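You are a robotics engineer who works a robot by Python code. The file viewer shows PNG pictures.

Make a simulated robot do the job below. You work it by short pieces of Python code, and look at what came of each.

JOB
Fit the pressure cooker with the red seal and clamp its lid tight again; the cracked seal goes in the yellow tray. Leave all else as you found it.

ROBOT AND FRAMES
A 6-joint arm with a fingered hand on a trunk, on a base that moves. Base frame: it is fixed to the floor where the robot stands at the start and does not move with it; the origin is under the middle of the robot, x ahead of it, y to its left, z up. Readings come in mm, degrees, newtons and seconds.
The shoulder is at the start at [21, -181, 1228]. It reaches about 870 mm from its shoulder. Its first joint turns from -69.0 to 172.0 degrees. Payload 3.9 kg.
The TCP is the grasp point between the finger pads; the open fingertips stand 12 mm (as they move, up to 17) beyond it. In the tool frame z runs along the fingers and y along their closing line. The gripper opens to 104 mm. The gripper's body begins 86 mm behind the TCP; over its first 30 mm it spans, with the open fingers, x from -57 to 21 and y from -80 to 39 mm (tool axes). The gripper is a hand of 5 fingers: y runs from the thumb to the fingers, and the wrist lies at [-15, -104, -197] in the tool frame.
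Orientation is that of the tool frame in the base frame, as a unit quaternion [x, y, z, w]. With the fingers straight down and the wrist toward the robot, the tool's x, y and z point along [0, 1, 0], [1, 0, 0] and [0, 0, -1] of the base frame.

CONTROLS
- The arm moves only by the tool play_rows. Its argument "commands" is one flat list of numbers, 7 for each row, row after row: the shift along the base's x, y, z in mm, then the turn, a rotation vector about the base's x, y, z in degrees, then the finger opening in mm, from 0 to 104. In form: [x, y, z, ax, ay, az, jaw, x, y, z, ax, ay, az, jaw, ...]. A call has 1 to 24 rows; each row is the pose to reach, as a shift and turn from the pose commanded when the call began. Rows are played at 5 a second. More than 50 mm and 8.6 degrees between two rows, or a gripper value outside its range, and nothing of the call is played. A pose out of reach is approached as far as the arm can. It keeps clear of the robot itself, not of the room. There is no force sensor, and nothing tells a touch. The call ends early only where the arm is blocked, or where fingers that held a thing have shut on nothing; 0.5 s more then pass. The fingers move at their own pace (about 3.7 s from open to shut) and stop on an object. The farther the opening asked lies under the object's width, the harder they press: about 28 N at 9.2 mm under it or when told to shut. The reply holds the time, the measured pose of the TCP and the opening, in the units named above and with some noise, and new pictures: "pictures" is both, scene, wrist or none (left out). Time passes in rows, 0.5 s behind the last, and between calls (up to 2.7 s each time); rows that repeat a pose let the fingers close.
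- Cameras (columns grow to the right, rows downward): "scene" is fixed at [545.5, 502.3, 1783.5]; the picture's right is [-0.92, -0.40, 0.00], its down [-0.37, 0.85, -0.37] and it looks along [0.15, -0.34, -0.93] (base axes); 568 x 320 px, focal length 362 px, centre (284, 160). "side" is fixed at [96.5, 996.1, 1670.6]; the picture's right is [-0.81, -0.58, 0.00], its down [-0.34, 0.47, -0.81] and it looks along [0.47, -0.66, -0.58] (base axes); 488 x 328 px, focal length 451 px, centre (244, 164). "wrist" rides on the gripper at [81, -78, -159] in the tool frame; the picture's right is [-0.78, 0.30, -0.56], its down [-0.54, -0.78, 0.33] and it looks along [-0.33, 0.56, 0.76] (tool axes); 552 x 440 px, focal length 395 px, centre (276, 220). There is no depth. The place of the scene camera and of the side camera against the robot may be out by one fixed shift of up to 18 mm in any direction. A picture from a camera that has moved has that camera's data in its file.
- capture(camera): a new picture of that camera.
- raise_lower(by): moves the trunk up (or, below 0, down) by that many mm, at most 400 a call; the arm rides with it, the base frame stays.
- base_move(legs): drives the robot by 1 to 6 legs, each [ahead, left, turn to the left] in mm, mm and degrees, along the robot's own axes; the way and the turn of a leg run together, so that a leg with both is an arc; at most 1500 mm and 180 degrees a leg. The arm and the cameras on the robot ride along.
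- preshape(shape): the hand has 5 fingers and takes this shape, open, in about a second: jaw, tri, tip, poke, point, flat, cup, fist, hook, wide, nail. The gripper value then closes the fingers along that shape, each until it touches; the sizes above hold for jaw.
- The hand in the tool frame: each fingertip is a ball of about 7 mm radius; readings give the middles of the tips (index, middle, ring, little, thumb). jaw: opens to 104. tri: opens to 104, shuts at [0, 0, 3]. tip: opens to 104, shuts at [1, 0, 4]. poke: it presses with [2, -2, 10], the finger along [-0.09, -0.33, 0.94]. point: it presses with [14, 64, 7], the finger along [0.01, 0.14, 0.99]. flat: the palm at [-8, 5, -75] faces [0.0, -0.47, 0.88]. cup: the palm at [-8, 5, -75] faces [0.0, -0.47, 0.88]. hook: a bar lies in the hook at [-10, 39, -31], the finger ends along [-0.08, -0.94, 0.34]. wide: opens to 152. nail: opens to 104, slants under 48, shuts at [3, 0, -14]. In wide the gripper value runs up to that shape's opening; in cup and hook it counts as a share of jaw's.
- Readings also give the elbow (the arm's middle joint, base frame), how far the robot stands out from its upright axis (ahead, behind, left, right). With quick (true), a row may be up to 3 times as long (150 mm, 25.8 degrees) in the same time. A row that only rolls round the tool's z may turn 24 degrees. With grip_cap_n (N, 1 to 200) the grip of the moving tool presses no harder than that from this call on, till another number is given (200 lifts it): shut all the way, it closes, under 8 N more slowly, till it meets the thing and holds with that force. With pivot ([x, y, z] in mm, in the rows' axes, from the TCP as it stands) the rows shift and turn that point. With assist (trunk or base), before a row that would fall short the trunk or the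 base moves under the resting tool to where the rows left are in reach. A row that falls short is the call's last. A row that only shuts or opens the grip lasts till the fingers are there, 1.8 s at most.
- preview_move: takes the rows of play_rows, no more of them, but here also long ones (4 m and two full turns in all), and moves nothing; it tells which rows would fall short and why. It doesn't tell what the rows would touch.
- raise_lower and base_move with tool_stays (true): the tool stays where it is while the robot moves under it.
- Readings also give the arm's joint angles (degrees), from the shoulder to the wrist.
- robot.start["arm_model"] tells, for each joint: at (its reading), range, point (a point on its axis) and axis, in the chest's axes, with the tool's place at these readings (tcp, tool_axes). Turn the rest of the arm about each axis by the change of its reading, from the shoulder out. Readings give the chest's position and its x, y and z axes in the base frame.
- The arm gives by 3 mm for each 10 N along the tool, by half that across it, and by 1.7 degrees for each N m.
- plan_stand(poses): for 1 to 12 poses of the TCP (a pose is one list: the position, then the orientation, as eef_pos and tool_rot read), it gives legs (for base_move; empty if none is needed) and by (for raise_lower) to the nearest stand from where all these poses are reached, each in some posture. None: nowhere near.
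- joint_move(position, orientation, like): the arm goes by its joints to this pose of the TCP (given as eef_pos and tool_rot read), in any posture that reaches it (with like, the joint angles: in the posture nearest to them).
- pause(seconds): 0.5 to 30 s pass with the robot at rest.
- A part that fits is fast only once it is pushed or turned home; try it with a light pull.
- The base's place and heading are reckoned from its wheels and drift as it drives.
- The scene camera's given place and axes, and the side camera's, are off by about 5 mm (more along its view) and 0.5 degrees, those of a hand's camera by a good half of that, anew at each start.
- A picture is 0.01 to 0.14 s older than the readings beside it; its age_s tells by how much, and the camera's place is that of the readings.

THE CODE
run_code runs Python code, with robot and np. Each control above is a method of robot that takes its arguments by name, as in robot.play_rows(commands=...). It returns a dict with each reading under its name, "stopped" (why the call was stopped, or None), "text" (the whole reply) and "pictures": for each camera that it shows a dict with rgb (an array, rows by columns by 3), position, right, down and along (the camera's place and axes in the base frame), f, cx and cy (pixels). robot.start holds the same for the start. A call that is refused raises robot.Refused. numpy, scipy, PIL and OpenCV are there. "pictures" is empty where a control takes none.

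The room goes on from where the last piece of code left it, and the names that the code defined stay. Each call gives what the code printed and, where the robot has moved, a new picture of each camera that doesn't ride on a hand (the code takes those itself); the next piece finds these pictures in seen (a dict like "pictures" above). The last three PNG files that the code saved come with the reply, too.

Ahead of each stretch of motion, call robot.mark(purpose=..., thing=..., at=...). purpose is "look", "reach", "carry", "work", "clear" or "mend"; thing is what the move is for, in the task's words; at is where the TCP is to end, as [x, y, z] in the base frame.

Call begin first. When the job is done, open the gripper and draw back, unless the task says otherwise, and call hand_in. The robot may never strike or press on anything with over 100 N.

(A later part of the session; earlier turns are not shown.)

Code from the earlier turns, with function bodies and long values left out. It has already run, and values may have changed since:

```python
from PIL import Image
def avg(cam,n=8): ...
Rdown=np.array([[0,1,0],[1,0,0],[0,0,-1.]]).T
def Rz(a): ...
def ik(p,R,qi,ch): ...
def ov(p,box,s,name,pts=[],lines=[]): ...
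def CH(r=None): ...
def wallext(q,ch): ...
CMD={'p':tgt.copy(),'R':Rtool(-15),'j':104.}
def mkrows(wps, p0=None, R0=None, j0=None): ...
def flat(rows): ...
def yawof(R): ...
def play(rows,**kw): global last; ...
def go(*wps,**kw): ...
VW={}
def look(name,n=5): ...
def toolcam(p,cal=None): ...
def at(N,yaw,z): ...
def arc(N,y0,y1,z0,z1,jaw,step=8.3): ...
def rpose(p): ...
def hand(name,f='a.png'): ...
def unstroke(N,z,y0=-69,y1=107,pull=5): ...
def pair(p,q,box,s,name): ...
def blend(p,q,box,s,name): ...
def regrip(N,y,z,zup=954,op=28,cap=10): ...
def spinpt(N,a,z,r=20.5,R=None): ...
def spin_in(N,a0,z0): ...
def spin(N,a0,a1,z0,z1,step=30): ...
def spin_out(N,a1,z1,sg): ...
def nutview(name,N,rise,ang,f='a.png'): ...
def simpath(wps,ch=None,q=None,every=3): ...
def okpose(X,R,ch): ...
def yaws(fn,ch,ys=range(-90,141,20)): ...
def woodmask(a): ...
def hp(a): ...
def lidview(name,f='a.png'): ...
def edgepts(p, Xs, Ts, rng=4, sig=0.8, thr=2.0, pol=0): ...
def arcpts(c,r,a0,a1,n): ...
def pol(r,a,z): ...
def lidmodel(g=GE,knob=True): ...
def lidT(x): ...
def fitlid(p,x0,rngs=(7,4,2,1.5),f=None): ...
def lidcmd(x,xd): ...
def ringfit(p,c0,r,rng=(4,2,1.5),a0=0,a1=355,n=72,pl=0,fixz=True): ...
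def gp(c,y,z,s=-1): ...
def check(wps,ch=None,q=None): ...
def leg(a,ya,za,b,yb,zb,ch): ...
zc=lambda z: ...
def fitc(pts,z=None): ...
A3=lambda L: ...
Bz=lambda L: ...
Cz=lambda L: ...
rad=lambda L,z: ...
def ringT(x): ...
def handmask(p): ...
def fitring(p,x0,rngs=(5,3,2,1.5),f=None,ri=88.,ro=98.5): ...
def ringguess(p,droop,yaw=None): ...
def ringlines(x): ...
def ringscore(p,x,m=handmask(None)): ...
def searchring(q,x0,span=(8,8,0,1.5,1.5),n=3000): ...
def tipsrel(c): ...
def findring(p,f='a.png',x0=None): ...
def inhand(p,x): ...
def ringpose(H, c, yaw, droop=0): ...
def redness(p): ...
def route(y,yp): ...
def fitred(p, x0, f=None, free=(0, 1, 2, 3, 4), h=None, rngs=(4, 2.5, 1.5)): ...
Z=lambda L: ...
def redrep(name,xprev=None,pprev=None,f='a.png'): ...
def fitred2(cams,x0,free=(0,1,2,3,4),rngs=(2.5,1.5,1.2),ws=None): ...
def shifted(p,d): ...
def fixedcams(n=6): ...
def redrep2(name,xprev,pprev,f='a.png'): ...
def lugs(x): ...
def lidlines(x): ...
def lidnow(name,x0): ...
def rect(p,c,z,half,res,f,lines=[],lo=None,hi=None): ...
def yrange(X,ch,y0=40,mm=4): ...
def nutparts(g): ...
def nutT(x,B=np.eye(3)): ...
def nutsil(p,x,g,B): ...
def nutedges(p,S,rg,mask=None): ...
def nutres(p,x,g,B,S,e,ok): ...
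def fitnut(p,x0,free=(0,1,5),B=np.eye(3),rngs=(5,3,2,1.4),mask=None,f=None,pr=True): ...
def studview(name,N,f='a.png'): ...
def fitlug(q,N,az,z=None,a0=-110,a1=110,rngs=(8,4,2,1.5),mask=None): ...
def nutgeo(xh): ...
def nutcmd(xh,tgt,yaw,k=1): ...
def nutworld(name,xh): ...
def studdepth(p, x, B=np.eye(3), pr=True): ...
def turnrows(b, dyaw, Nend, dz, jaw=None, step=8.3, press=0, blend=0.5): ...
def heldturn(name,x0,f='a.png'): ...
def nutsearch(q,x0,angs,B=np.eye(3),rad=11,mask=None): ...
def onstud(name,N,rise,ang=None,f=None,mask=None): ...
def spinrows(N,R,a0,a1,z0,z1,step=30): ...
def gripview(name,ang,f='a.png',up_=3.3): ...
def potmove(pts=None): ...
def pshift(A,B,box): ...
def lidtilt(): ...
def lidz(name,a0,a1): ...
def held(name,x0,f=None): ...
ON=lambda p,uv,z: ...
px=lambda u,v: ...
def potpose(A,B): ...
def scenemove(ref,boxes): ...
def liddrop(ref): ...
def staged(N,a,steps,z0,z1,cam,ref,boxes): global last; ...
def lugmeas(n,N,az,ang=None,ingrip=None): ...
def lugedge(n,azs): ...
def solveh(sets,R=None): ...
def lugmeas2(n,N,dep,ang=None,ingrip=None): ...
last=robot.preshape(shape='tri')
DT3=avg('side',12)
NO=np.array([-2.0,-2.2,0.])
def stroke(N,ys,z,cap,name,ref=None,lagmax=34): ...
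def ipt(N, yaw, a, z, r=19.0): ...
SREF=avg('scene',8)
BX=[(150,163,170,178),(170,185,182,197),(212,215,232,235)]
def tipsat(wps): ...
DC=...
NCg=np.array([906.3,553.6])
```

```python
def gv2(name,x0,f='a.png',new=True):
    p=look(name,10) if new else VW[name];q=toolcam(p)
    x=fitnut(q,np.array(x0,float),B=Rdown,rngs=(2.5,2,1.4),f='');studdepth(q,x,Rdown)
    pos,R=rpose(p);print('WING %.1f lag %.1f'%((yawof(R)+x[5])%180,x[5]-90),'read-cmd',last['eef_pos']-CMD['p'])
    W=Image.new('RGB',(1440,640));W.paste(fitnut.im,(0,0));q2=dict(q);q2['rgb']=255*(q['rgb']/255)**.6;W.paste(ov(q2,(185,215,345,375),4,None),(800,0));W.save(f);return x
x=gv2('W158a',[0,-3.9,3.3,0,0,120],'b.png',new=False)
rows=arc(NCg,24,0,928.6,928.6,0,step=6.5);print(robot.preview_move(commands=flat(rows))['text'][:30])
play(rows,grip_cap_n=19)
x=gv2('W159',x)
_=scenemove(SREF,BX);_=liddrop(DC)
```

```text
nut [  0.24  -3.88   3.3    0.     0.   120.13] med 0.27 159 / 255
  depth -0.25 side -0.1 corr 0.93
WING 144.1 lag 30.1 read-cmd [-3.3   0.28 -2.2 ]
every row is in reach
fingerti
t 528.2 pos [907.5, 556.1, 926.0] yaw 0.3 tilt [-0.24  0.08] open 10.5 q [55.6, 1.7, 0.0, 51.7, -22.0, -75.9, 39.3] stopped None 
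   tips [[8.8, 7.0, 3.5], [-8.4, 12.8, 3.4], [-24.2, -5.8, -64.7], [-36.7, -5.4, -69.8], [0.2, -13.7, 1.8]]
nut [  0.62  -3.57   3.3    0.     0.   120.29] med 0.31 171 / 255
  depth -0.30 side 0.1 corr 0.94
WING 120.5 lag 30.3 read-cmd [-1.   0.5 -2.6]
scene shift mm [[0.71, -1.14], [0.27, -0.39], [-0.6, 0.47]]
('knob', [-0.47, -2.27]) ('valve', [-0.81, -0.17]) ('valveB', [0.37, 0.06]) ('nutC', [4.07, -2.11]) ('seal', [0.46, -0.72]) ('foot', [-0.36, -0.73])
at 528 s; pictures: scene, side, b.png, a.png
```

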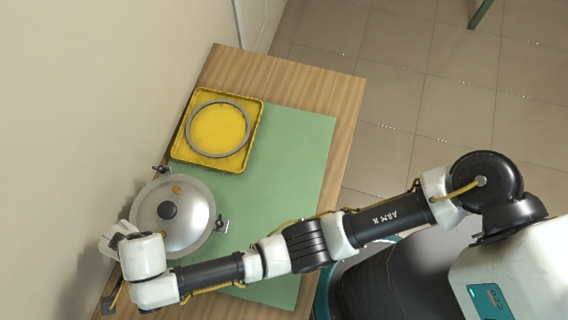

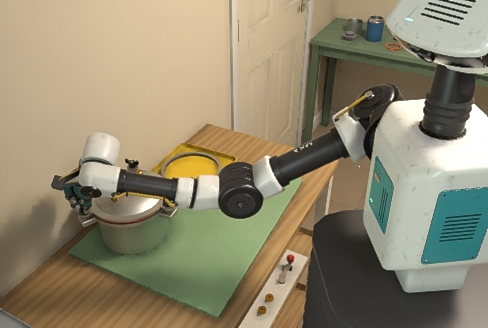

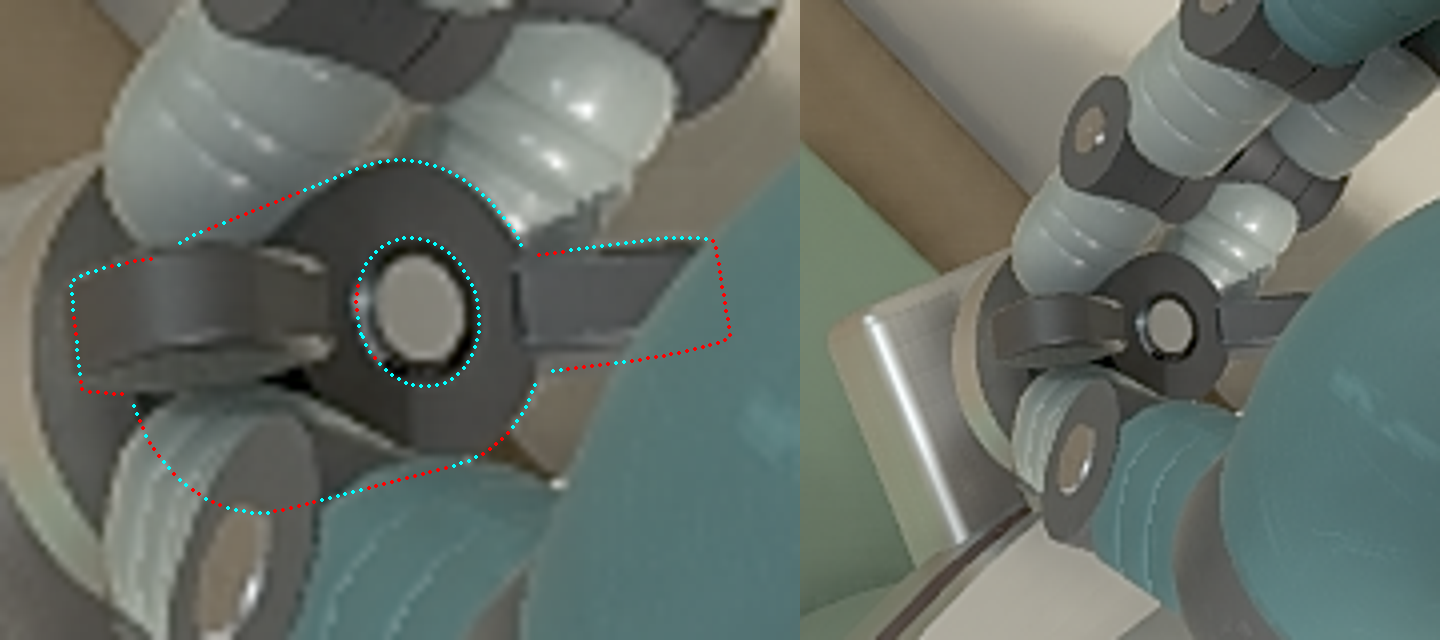

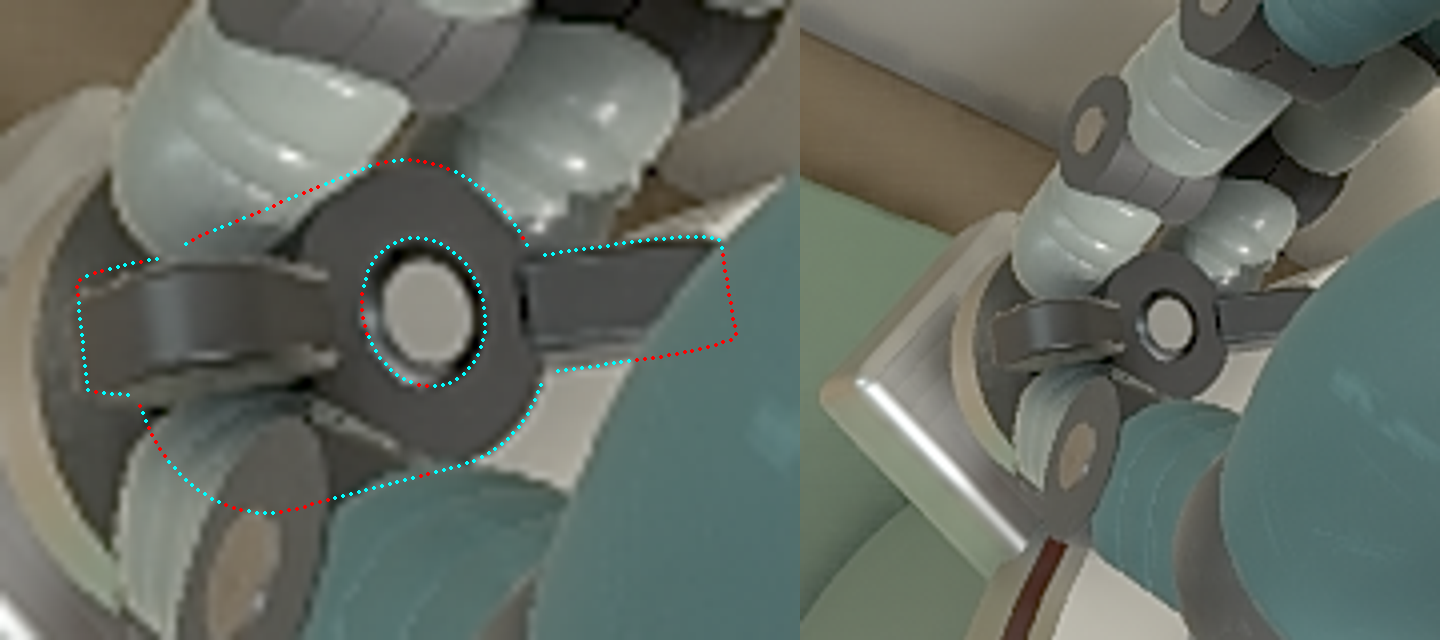

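```python
SREF2=avg('scene',12)
NO0=NO.copy();NO=np.array([-2.8,-.3,0]);NCg=np.array([907.0,553.3])
rows=arc(NCg,0,-18,928.6,927.5,0,step=6.5);print(robot.preview_move(commands=flat(rows))['text'][:30])
play(rows,grip_cap_n=19)
x=gv2('W160',x)
_=scenemove(SREF2,BX);_=liddrop(DC)
```

```text
every row is in reach
fingerti
t 529.2 pos [908.6, 556.5, 927.3] yaw -17.8 tilt [0.37 0.27] open 10.4 q [60.7, -0.6, 0.0, 39.9, -32.3, -78.4, 60.1] stopped None 
   tips [[9.1, 3.7, 3.0], [-7.8, 13.8, 3.6], [-24.2, -5.8, -64.7], [-36.7, -5.4, -69.8], [-1.0, -13.1, 2.2]]
nut [  1.14  -4.42   3.3    0.     0.   122.69] med 0.44 141 / 255
  depth -0.20 side 0.1 corr 0.94
WING 104.8 lag 32.7 read-cmd [ 0.45  0.63 -0.2 ]
scene shift mm [[0.17, -0.31], [0.13, 0.1], [-0.08, -0.02]]
('knob', [-0.03, -0.11]) ('valve', [-0.54, -12.08]) ('valveB', [0.7, -0.02]) ('nutC', [1.62, 0.69]) ('seal', [0.04, -0.82]) ('foot', [-0.45, -0.81])
at 529 s; pictures: scene, side, a.png
```

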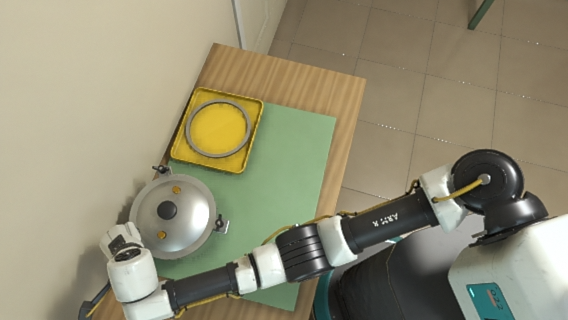

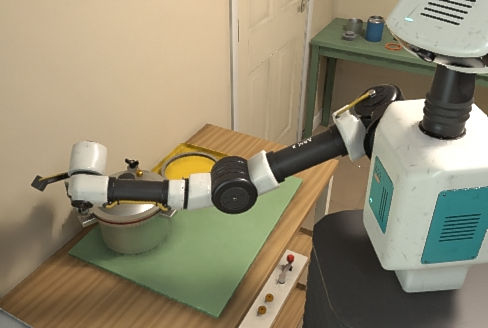

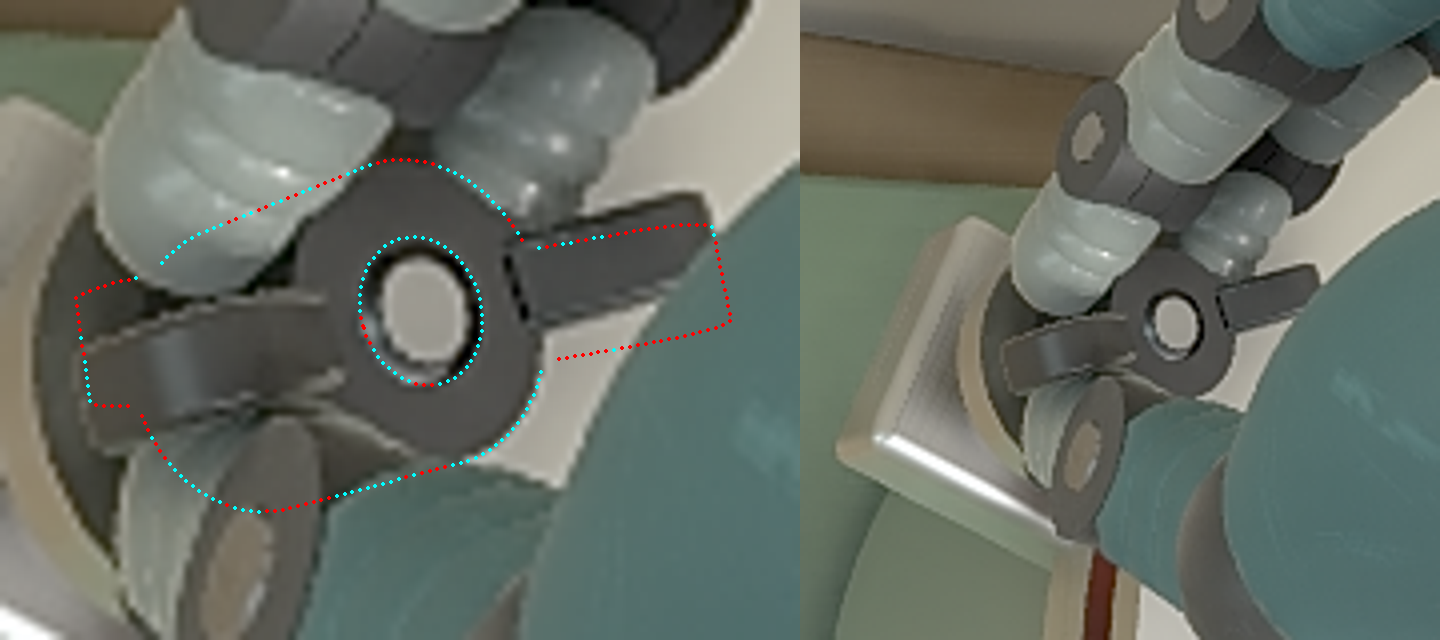

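```python
x=gv2('W160',[1.1,-4.2,3.3,0,0,131],new=False)
```

```text
nut [  1.03  -4.46   3.3    0.     0.   130.18] med 0.29 189 / 256
  depth -0.25 side -0.0 corr 0.93
WING 112.3 lag 40.2 read-cmd [ 0.45  0.63 -0.2 ]
at 529 s; pictures: a.png
```

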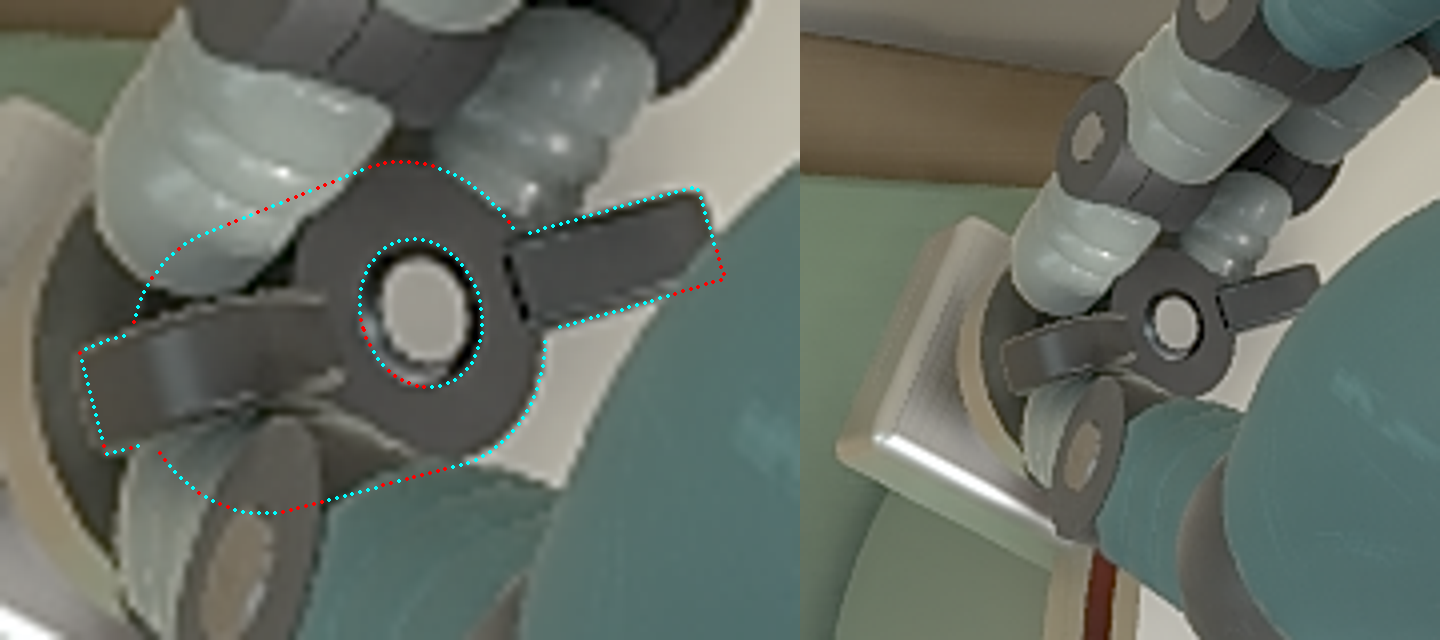

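```python
rows=arc(NCg,-18,-31,927.5,927.5,0,step=4.5);t=robot.preview_move(commands=flat(rows))['text'];print(t[:200])
if t.startswith('every'):
    play(rows,grip_cap_n=28)
    x=gripview('W161',136)
    _=scenemove(SREF2,BX)
```

```text
every row is in reach
fingertips at the last pose, as now bent (base frame): [[917.0, 561.0, 924.0], [916.0, 541.0, 924.0], [892.0, 537.0, 992.0], [885.0, 526.0, 997.0], [897.0, 561.0, 925.0]]
t 530.3 pos [909.0, 557.9, 927.4] yaw -30.7 tilt [0.14 0.21] open 5.9 q [68.3, -1.6, 0.0, 24.1, -36.5, -79.4, 76.4] stopped None 
   tips [[7.6, 0.6, 1.2], [-10.2, 14.0, 2.6], [-25.2, -3.7, -65.1], [-36.7, -5.4, -69.8], [-2.4, -12.1, 2.7]]
nut [  0.98  -5.79   3.3    0.     0.   129.01] med 0.22 172 / 254
  depth -0.45 side -0.0 corr 0.94
WING 98.2 nut at [906.87 552.41 930.68] read-cmd [ 0.3   2.35 -0.1 ]
scene shift mm [[0.39, -0.18], [1.05, -0.09], [0.9, -0.81]]
at 530 s; pictures: scene, side, a.png
```

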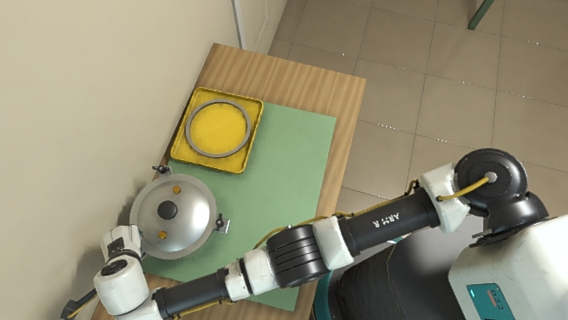

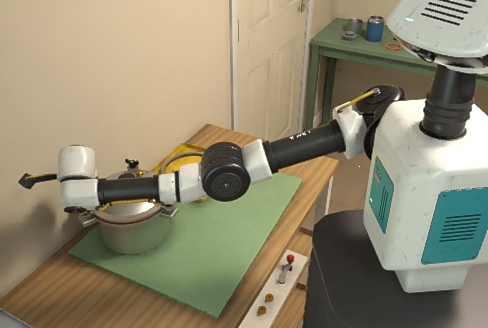

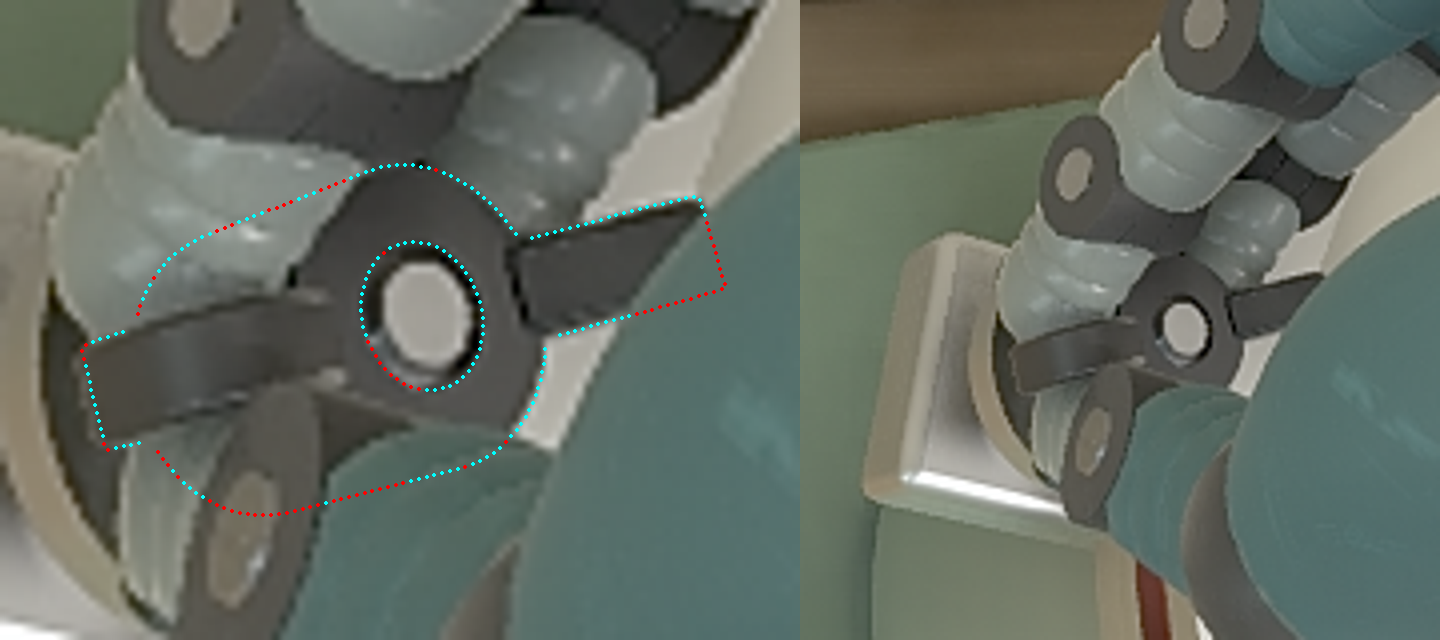

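```python
ch=CH();print(ch)
def chvar(turn=0,dz=0,ahead=0,left=0):
    p,A=CH();b=np.array(last['robot x, y, heading']);o=np.array([b[0],b[1],0]);d=Rz(b[2])@np.array([ahead,left,0.])
    return (o+d+Rz(turn)@(p-o)+[0,0,dz],Rz(turn)@A)
NAx=np.array([753.9,412.2,928]);NBx=np.array([953,352.5,928]);NCx=np.array([907,553.3,928])
for turn in(0,12,20):
    for dz in(0,50,100):
        c=chvar(turn,dz);print(turn,dz,[None if r is None else (r[0][0],r[1][0]) for r in (yrange(X,c) for X in(NAx,NBx,NCx))])
```

```text
(array([ 172. ,  330. , 1230.6]), array([[ 0.76, -0.65,  0.04],
       [ 0.65,  0.76,  0.03],
       [-0.05,  0.  ,  1.  ]]))
0 0 [(-36, 120), (-68, 80), (-36, 84)]
0 50 [(-52, 128), (-64, 76), (-28, 76)]
0 100 [(-64, 132), (-56, 68), (-20, 68)]
12 0 [None, (-84, 92), (-56, 100)]
12 50 [None, (-80, 88), (-48, 96)]
12 100 [(-44, 152), (-72, 80), (-40, 88)]
20 0 [None, None, (-68, 112)]
20 50 [None, None, (-60, 104)]
20 100 [None, (-84, 88), (-52, 96)]
at 530 s; pictures: none, as the robot has not moved
```

```python
NO=NO0.copy()
NBg=np.array([952.4,351.2])
P0=CMD['p'].copy()
w1=[(None,None,28),(P0+[-1,-1,12],-29,None,12),(P0+[-1,-4,34],-22,None,25)]
w2=[([915,520,985],-6,None,25),([945,385,985],60,None,30),(at(NBg,76,958),76,None,25),(at(NBg,79,944),79,None,20)]
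wps=w1+w2
print(check(wps,q=np.array(last['joint angles'])));t=robot.preview_move(commands=flat(mkrows(wps)))['text'];print(t[:200])
q=np.array(last['joint angles']);E=[]
for P,R,j in mkrows(wps):
    q=ik(P,R,q,CH())[0];E.append(max(wallext(q,CH())))
print(E)
if t.startswith('every') and max(E)<1065:
    robot.mark(purpose='clear',thing='wing nut of the lid',at=w1[-1][0].tolist())
    go(*w1,grip_cap_n=19)
    robot.mark(purpose='reach',thing='wing nut of the lid',at=at(NBg,79,928).tolist())
    go(*w2)
    look('W162',8);print(onstud('W162',NBg,-0.1,20,f='a.png'))
    DB=liddrop(DT3)
    Image.fromarray(np.clip(VW['W162']['rgb'],0,255).astype('uint8')).resize((1104,880),Image.LANCZOS).save('b.png')
```

```text
err 0 marg 19 sv 27 q2 -1..36
every row is in reach
fingertips at the last pose, as now bent (base frame): [[943.0, 355.0, 942.0], [963.0, 365.0, 940.0], [975.0, 345.0, 1008.0], [986.0, 342.0, 1013.0], [950.0, 341.0, 941.0]]
[988, 985, 983, 969, 955, 943, 931, 932, 942, 954, 966, 978, 991, 1003, 1014, 1025, 1028]
t 532.9 pos [906.6, 550.4, 960.5] yaw -22.2 tilt [-0.41 -0.  ] open 30.1 q [63.9, -0.6, 0.0, 40.0, -32.9, -84.2, 61.7] stopped None 
   tips [[8.6, 21.2, 4.2], [-8.9, 20.2, 3.5], [-24.9, -7.8, -54.9], [-36.0, -8.9, -62.0], [0.2, -22.2, 3.2]]
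t 536.8 pos [951.8, 351.7, 942.2] yaw 79.0 tilt [-0.13 -0.1 ] open 30.1 q [62.2, 35.7, 0.0, 42.0, 50.6, -88.7, -60.6] stopped None 
   tips [[8.6, 21.2, 4.2], [-8.9, 20.2, 3.5], [-24.9, -7.8, -54.9], [-36.0, -8.9, -62.0], [0.2, -22.2, 3.2]]
nut [951.32 350.92 931.     0.     0.    21.25] med 0.39 216 / 247
  depth -0.05 side -0.0 corr 0.93
(array([951.32, 350.92, 931.  ,   0.  ,   0.  ,  21.25]), np.float64(-0.04999999999999871))
('knob', [1.05, -0.4]) ('valve', [0.99, -0.64]) ('valveB', [1.33, -0.31]) ('nutC', [1.42, -0.96]) ('seal', [1.12, -0.78]) ('foot', [0.75, -0.73])
at 537 s; pictures: scene, side, a.png, b.png
```

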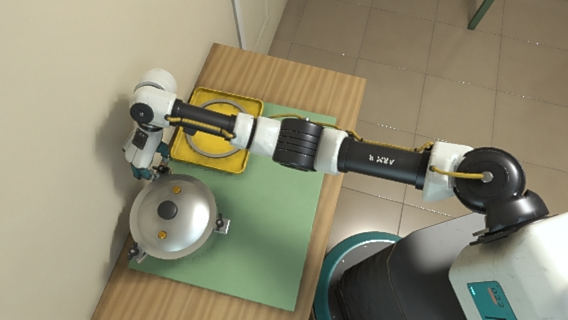

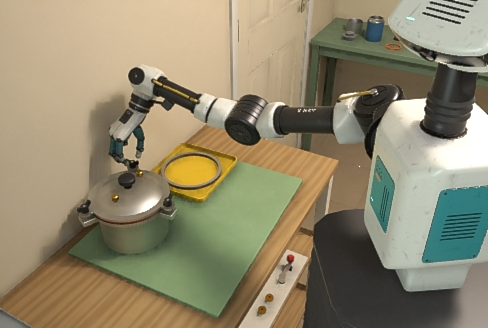

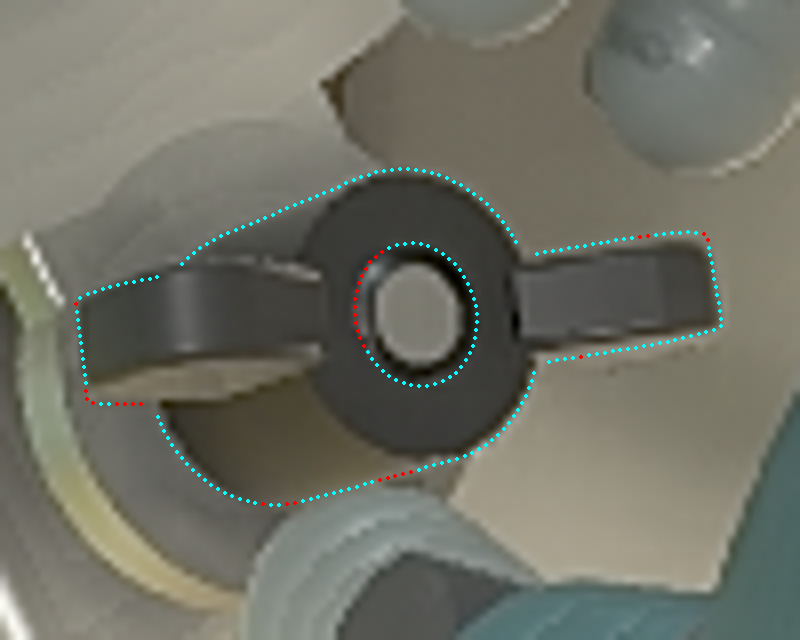

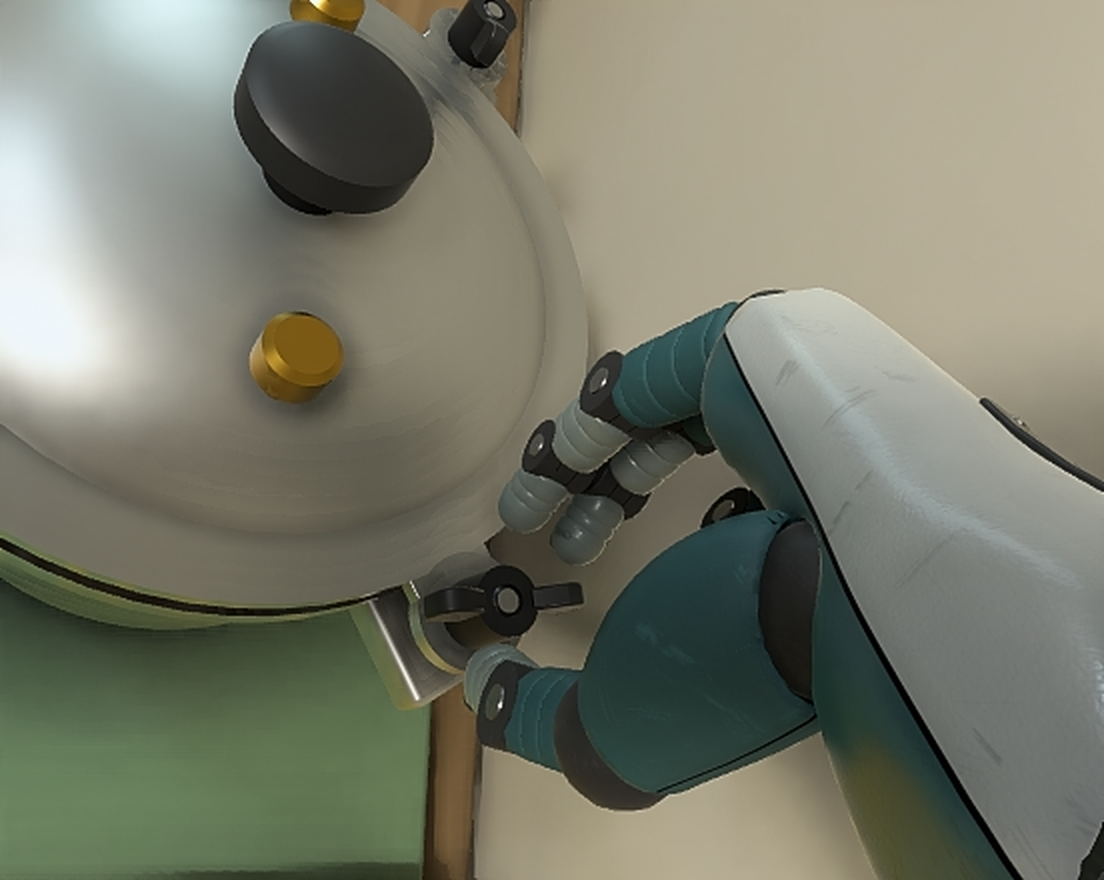

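```python
NO=np.array([-2.6,-1.0,0]);NBg=np.array([951.2,351.4])
SREF2=avg('scene',12);BY=[(125,245,145,265),(155,228,168,241),(212,215,232,235)]
go((at(NBg,79,928.0),79,None,7),(None,None,0),grip_cap_n=19)
x=gripview('W163',120,'b.png')
robot.mark(purpose='work',thing='wing nut of the lid',at=at(NBg,0,927.8).tolist())
x=stroke(NBg,[48],927.8,19,'W164',DB)
_=scenemove(SREF2,BY)
```

```text
t 539.7 pos [950.4, 351.1, 927.0] yaw 79.0 tilt [-0.13 -0.1 ] open 11.1 q [60.5, 35.5, 0.0, 41.9, 51.2, -87.1, -61.2] stopped None 
   tips [[9.2, 6.5, 3.0], [-8.6, 11.1, 3.4], [-26.0, -7.0, -62.0], [-35.7, -7.9, -67.1], [0.4, -14.6, 2.2]]
nut [ -0.01  -3.41   3.3    0.     0.   118.88] med 0.28 176 / 256
  depth 0.05 side -0.1 corr 0.95
WING 17.9 nut at [953.75 350.44 930.3 ] read-cmd [ 1.56 -1.78 -1.  ]
t 541.3 pos [949.3, 354.2, 928.1] yaw 48.2 tilt [-0.03  0.26] open 9.5 q [42.4, 36.5, 0.0, 69.9, 42.0, -77.8, -18.8] stopped None 
   tips [[8.5, 5.3, 3.1], [-9.6, 13.2, 4.0], [-25.2, -4.2, -66.0], [-36.8, -4.3, -71.2], [-0.5, -14.5, 2.2]]
nut [  0.04  -4.71   3.3    0.     0.   124.98] med 0.27 183 / 254
  depth -0.25 side -0.0 corr 0.94
WING 173.1 nut at [952.84 351.07 931.39] read-cmd [-0.64  0.32  0.3 ]
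('knob', [0.03, 0.18]) ('valve', [-0.07, 0.07]) ('valveB', [0.31, 0.31]) ('nutC', [0.02, 0.08]) ('seal', [0.2, 0.12]) ('foot', [-0.09, -0.07])
LAG
scene shift mm [[0.0, 0.01], [0.04, 0.17], [-0.07, 0.01]]
at 541 s; pictures: scene, side, b.png, a.png
```

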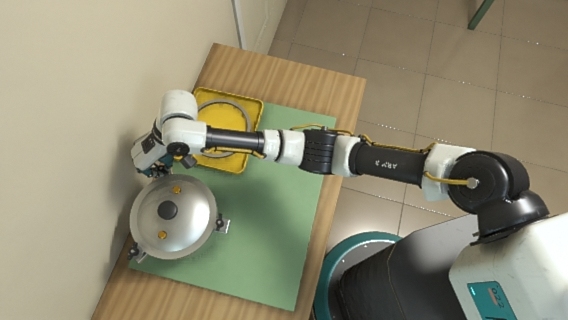

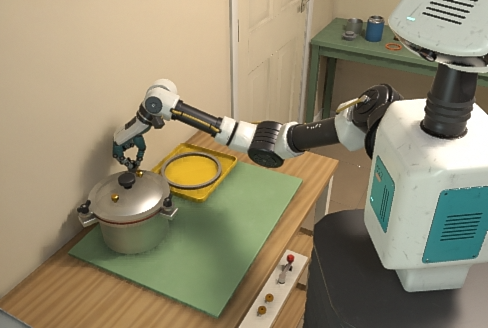

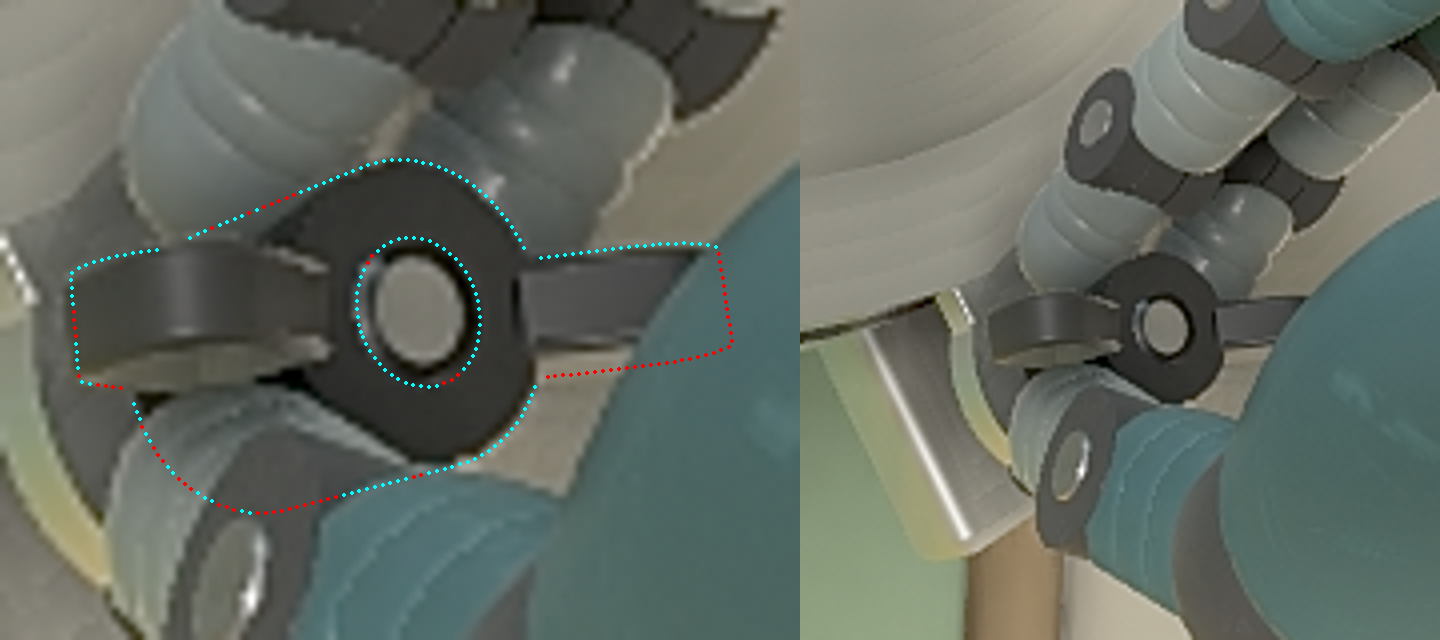

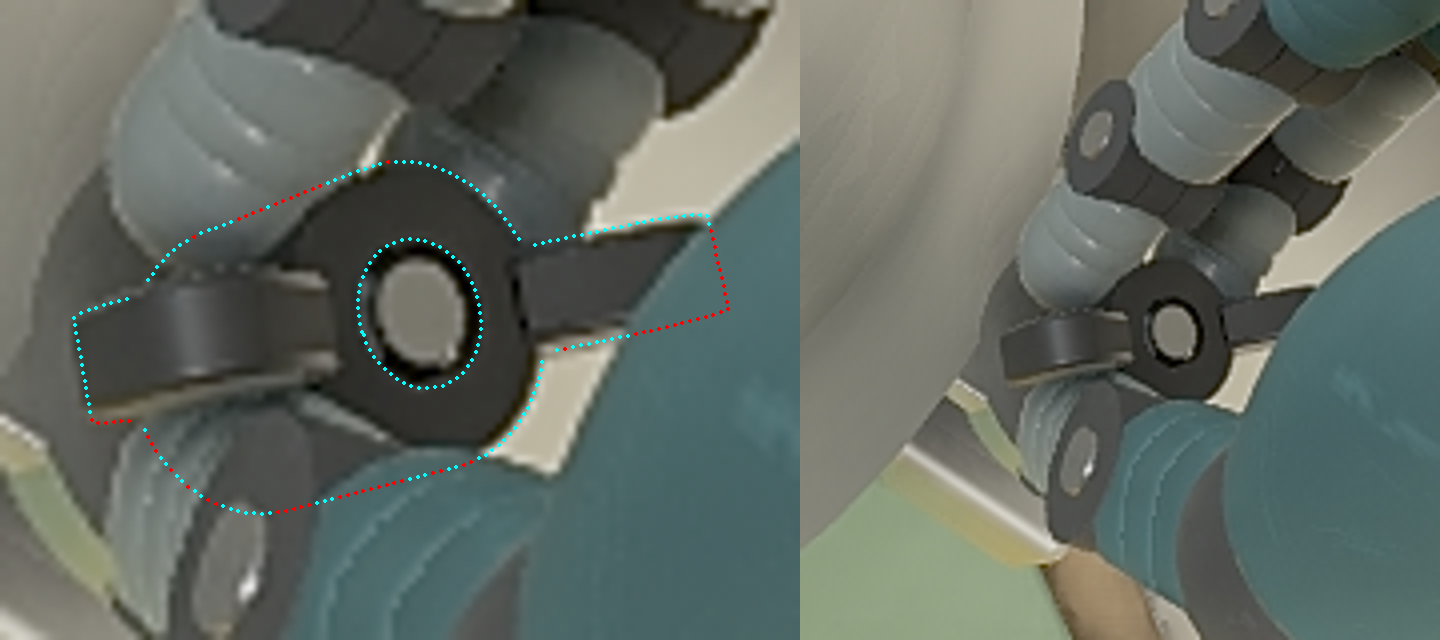

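```python
NO=np.array([-4.6,0.2,0]);NBg=np.array([952.7,351.2])
x=stroke(NBg,[26],927.6,28,'W165',DB,lagmax=50)
_=scenemove(SREF2,BY)
```

```text
t 542.5 pos [949.7, 356.7, 928.0] yaw 25.8 tilt [0.22 0.13] open 5.9 q [38.9, 32.3, 0.0, 75.9, 24.0, -77.1, 6.1] stopped None 
   tips [[6.0, 4.1, 3.0], [-9.6, 13.2, 4.0], [-25.2, -4.2, -66.0], [-36.8, -4.3, -71.2], [-3.5, -12.3, 1.9]]
nut [  0.27  -6.41   3.3    0.     0.   129.89] med 0.26 158 / 255
  depth -0.50 side -0.0 corr 0.91
WING 155.8 nut at [952.73 351.04 931.3 ] read-cmd [-0.8   1.45  0.4 ]
('knob', [0.13, 0.22]) ('valve', [-0.05, 0.08]) ('valveB', [-0.34, 0.55]) ('nutC', [0.0, 0.06]) ('seal', [0.23, 0.1]) ('foot', [-0.11, -0.06])
scene shift mm [[-0.0, -0.02], [0.08, 0.1], [-0.08, 0.01]]
at 543 s; pictures: scene, side, a.png
```

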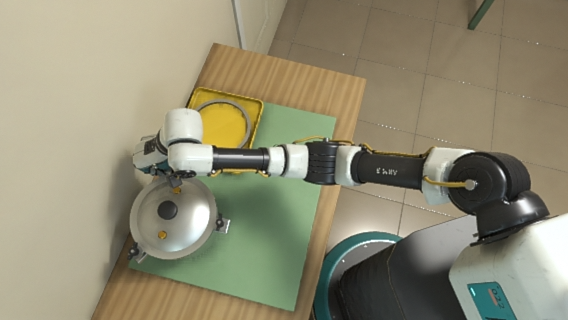

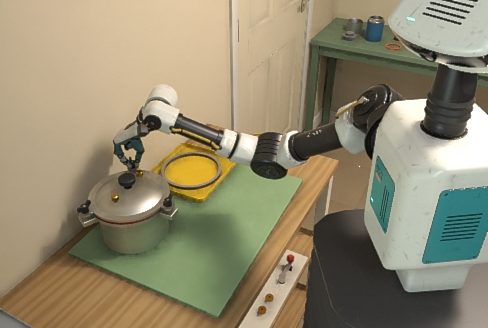

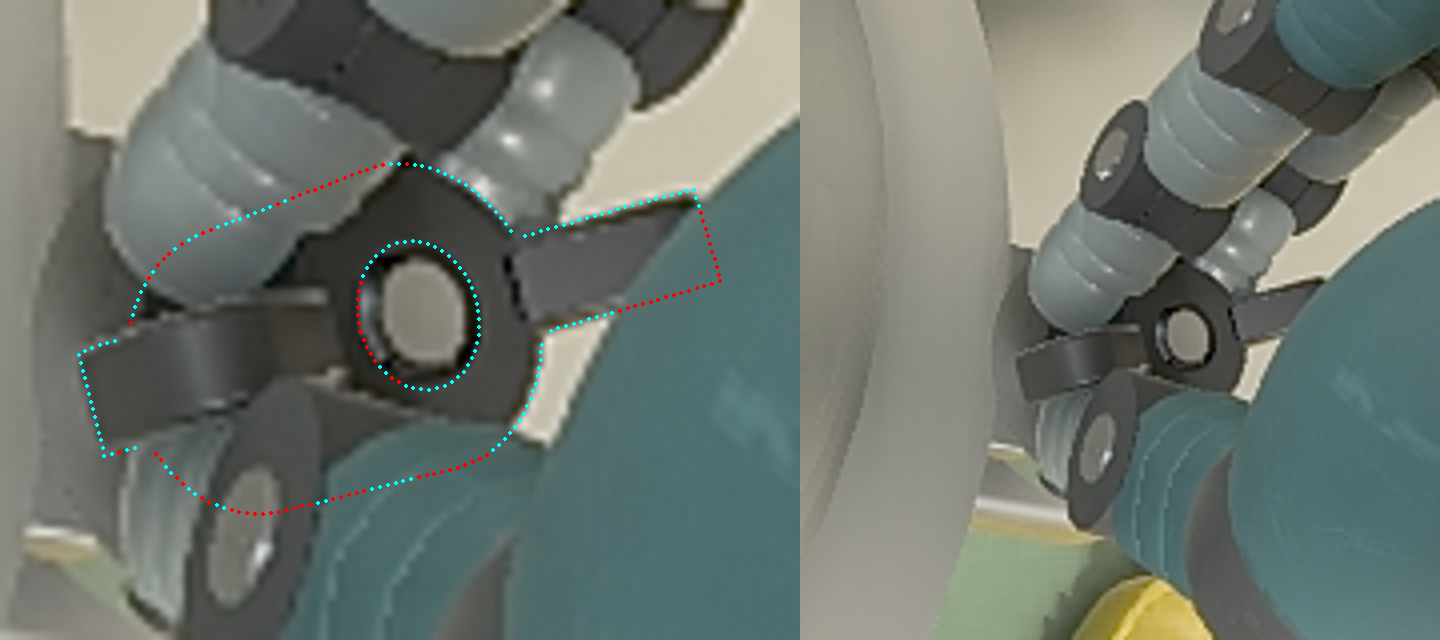

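```python
NO=np.array([-6.0,0.3,0]);NBg=np.array([952.7,351.2])
x=stroke(NBg,[8],927.6,28,'W166',DB,lagmax=50)
_=scenemove(SREF2,BY)
```

```text
t 543.6 pos [950.0, 356.8, 927.0] yaw 7.7 tilt [-0.31 -0.18] open 7.8 q [40.5, 27.2, 0.0, 74.1, 8.0, -80.0, 23.1] stopped None 
   tips [[8.8, 2.5, 2.1], [-12.1, 12.7, 4.3], [-25.2, -4.2, -66.0], [-36.8, -4.3, -71.2], [-0.4, -11.3, 1.9]]
nut [  0.88  -7.08   3.3    0.     0.   130.28] med 0.32 129 / 253
  depth -0.25 side -0.1 corr 0.90
WING 138.1 nut at [951.85 349.91 930.31] read-cmd [-1.57 -0.3  -0.6 ]
('knob', [0.31, 0.26]) ('valve', [-0.01, 0.04]) ('valveB', [0.58, 0.33]) ('nutC', [-0.01, -0.02]) ('seal', [0.15, 0.08]) ('foot', [-0.12, -0.12])
scene shift mm [[-0.1, -0.17], [0.12, -0.05], [-0.05, 0.06]]
at 544 s; pictures: scene, side, a.png
```

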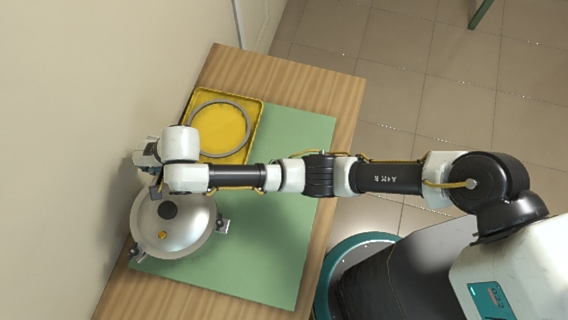

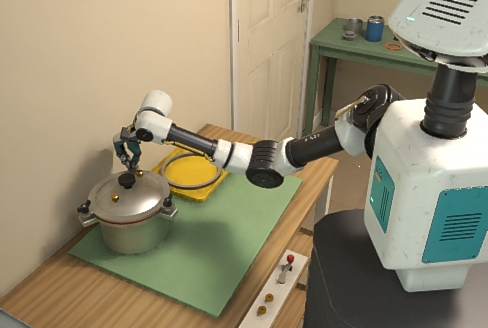

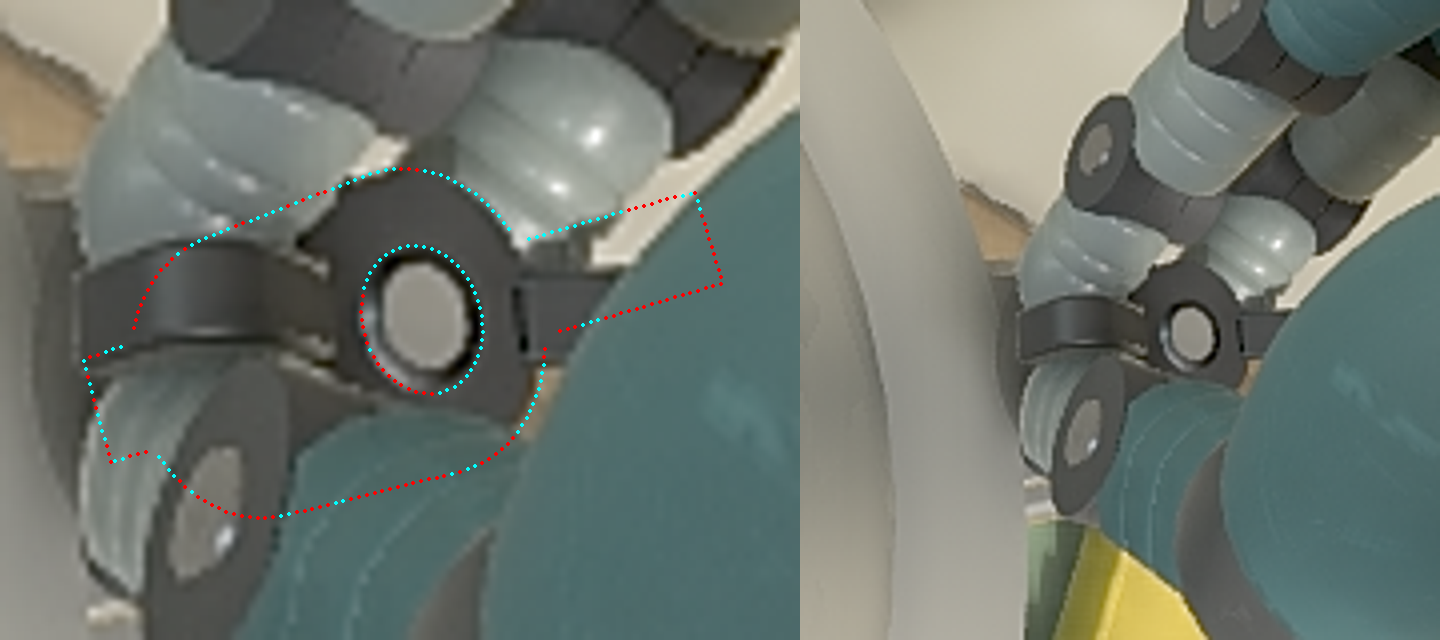

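```python
def gv3(name,x0,f='a.png',new=True):
    import io,contextlib
    p=look(name,10) if new else VW[name];q=toolcam(p);res=[]
    for a in range(104,146,5):
        b=io.StringIO()
        with contextlib.redirect_stdout(b):
            x=fitnut(q,np.r_[x0[:5],a],B=Rdown,rngs=(2.5,2,1.4),f='')
        w=b.getvalue().split();res.append((int(w[-3])/int(w[-1])-.3*float(w[-4]),x,fitnut.im))
    res.sort(key=lambda r:-r[0]);print([(round(r[0],2),round(float(r[1][5]),1)) for r in res]);x=res[0][1];studdepth(q,x,Rdown)
    pos,R=rpose(p);print(x,'WING %.1f lag %.1f'%((yawof(R)+x[5])%180,x[5]-90),'nut at',pos+R@Rdown@x[:3],'read-cmd',last['eef_pos']-CMD['p'])
    W=Image.new('RGB',(1440,640));W.paste(res[0][2],(0,0));q2=dict(q);q2['rgb']=255*(q['rgb']/255)**.6;W.paste(ov(q2,(185,215,345,375),4,None),(800,0));W.save(f);return x
x=gv3('W166a',x,'b.png',new=False)
NO=np.array([-6.6,0.5,0]);NBg=np.array([952.1,350.6])
rows=arc(NBg,8,-16,927.6,927.4,0,step=6.5);print(robot.preview_move(commands=flat(rows))['text'][:30])
play(rows,grip_cap_n=28)
x=gv3('W167',x);_=liddrop(DB);_=scenemove(SREF2,BY)
```

```text
[(0.47, 116.7), (0.45, 116.8), (0.42, 130.2), (0.41, 144.5), (0.41, 138.4), (0.4, 124.4), (0.36, 133.0), (0.35, 106.4), (0.35, 106.5)]
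  depth -0.35 side -0.1 corr 0.88
[  0.85  -7.02   3.3    0.     0.   116.7 ] WING 124.5 lag 26.7 nut at [951.81 349.97 930.31] read-cmd [-1.57 -0.3  -0.6 ]
every row is in reach
fingerti
t 545.0 pos [952.2, 357.2, 927.1] yaw -15.9 tilt [0. 0.] open 5.4 q [44.9, 21.4, 0.0, 66.6, -10.0, -84.0, 44.2] stopped None 
   tips [[6.9, 0.0, 1.9], [-7.4, 13.6, 4.1], [-25.2, -4.2, -66.0], [-36.8, -4.3, -71.2], [-1.6, -11.0, 2.7]]
[(0.29, 146.0), (0.27, 138.7), (0.26, 137.6), (0.23, 124.1), (0.21, 115.0), (0.2, 114.2), (0.15, 108.2), (0.13, 127.5), (0.13, 105.3)]
  depth 0.65 side -0.4 corr 0.44
[  0.36  -7.45   3.3    0.     0.   145.98] WING 130.0 lag 56.0 nut at [950.5  349.94 930.4 ] read-cmd [-1.24  0.12 -0.3 ]
('knob', [0.23, 0.21]) ('valve', [-0.13, -0.06]) ('valveB', [0.41, 0.36]) ('nutC', [-0.02, -0.04]) ('seal', [0.26, 0.11]) ('foot', [-0.04, -0.04])
scene shift mm [[-0.06, -0.21], [0.16, 0.03], [0.01, -0.35]]
at 545 s; pictures: scene, side, b.png, a.png
```

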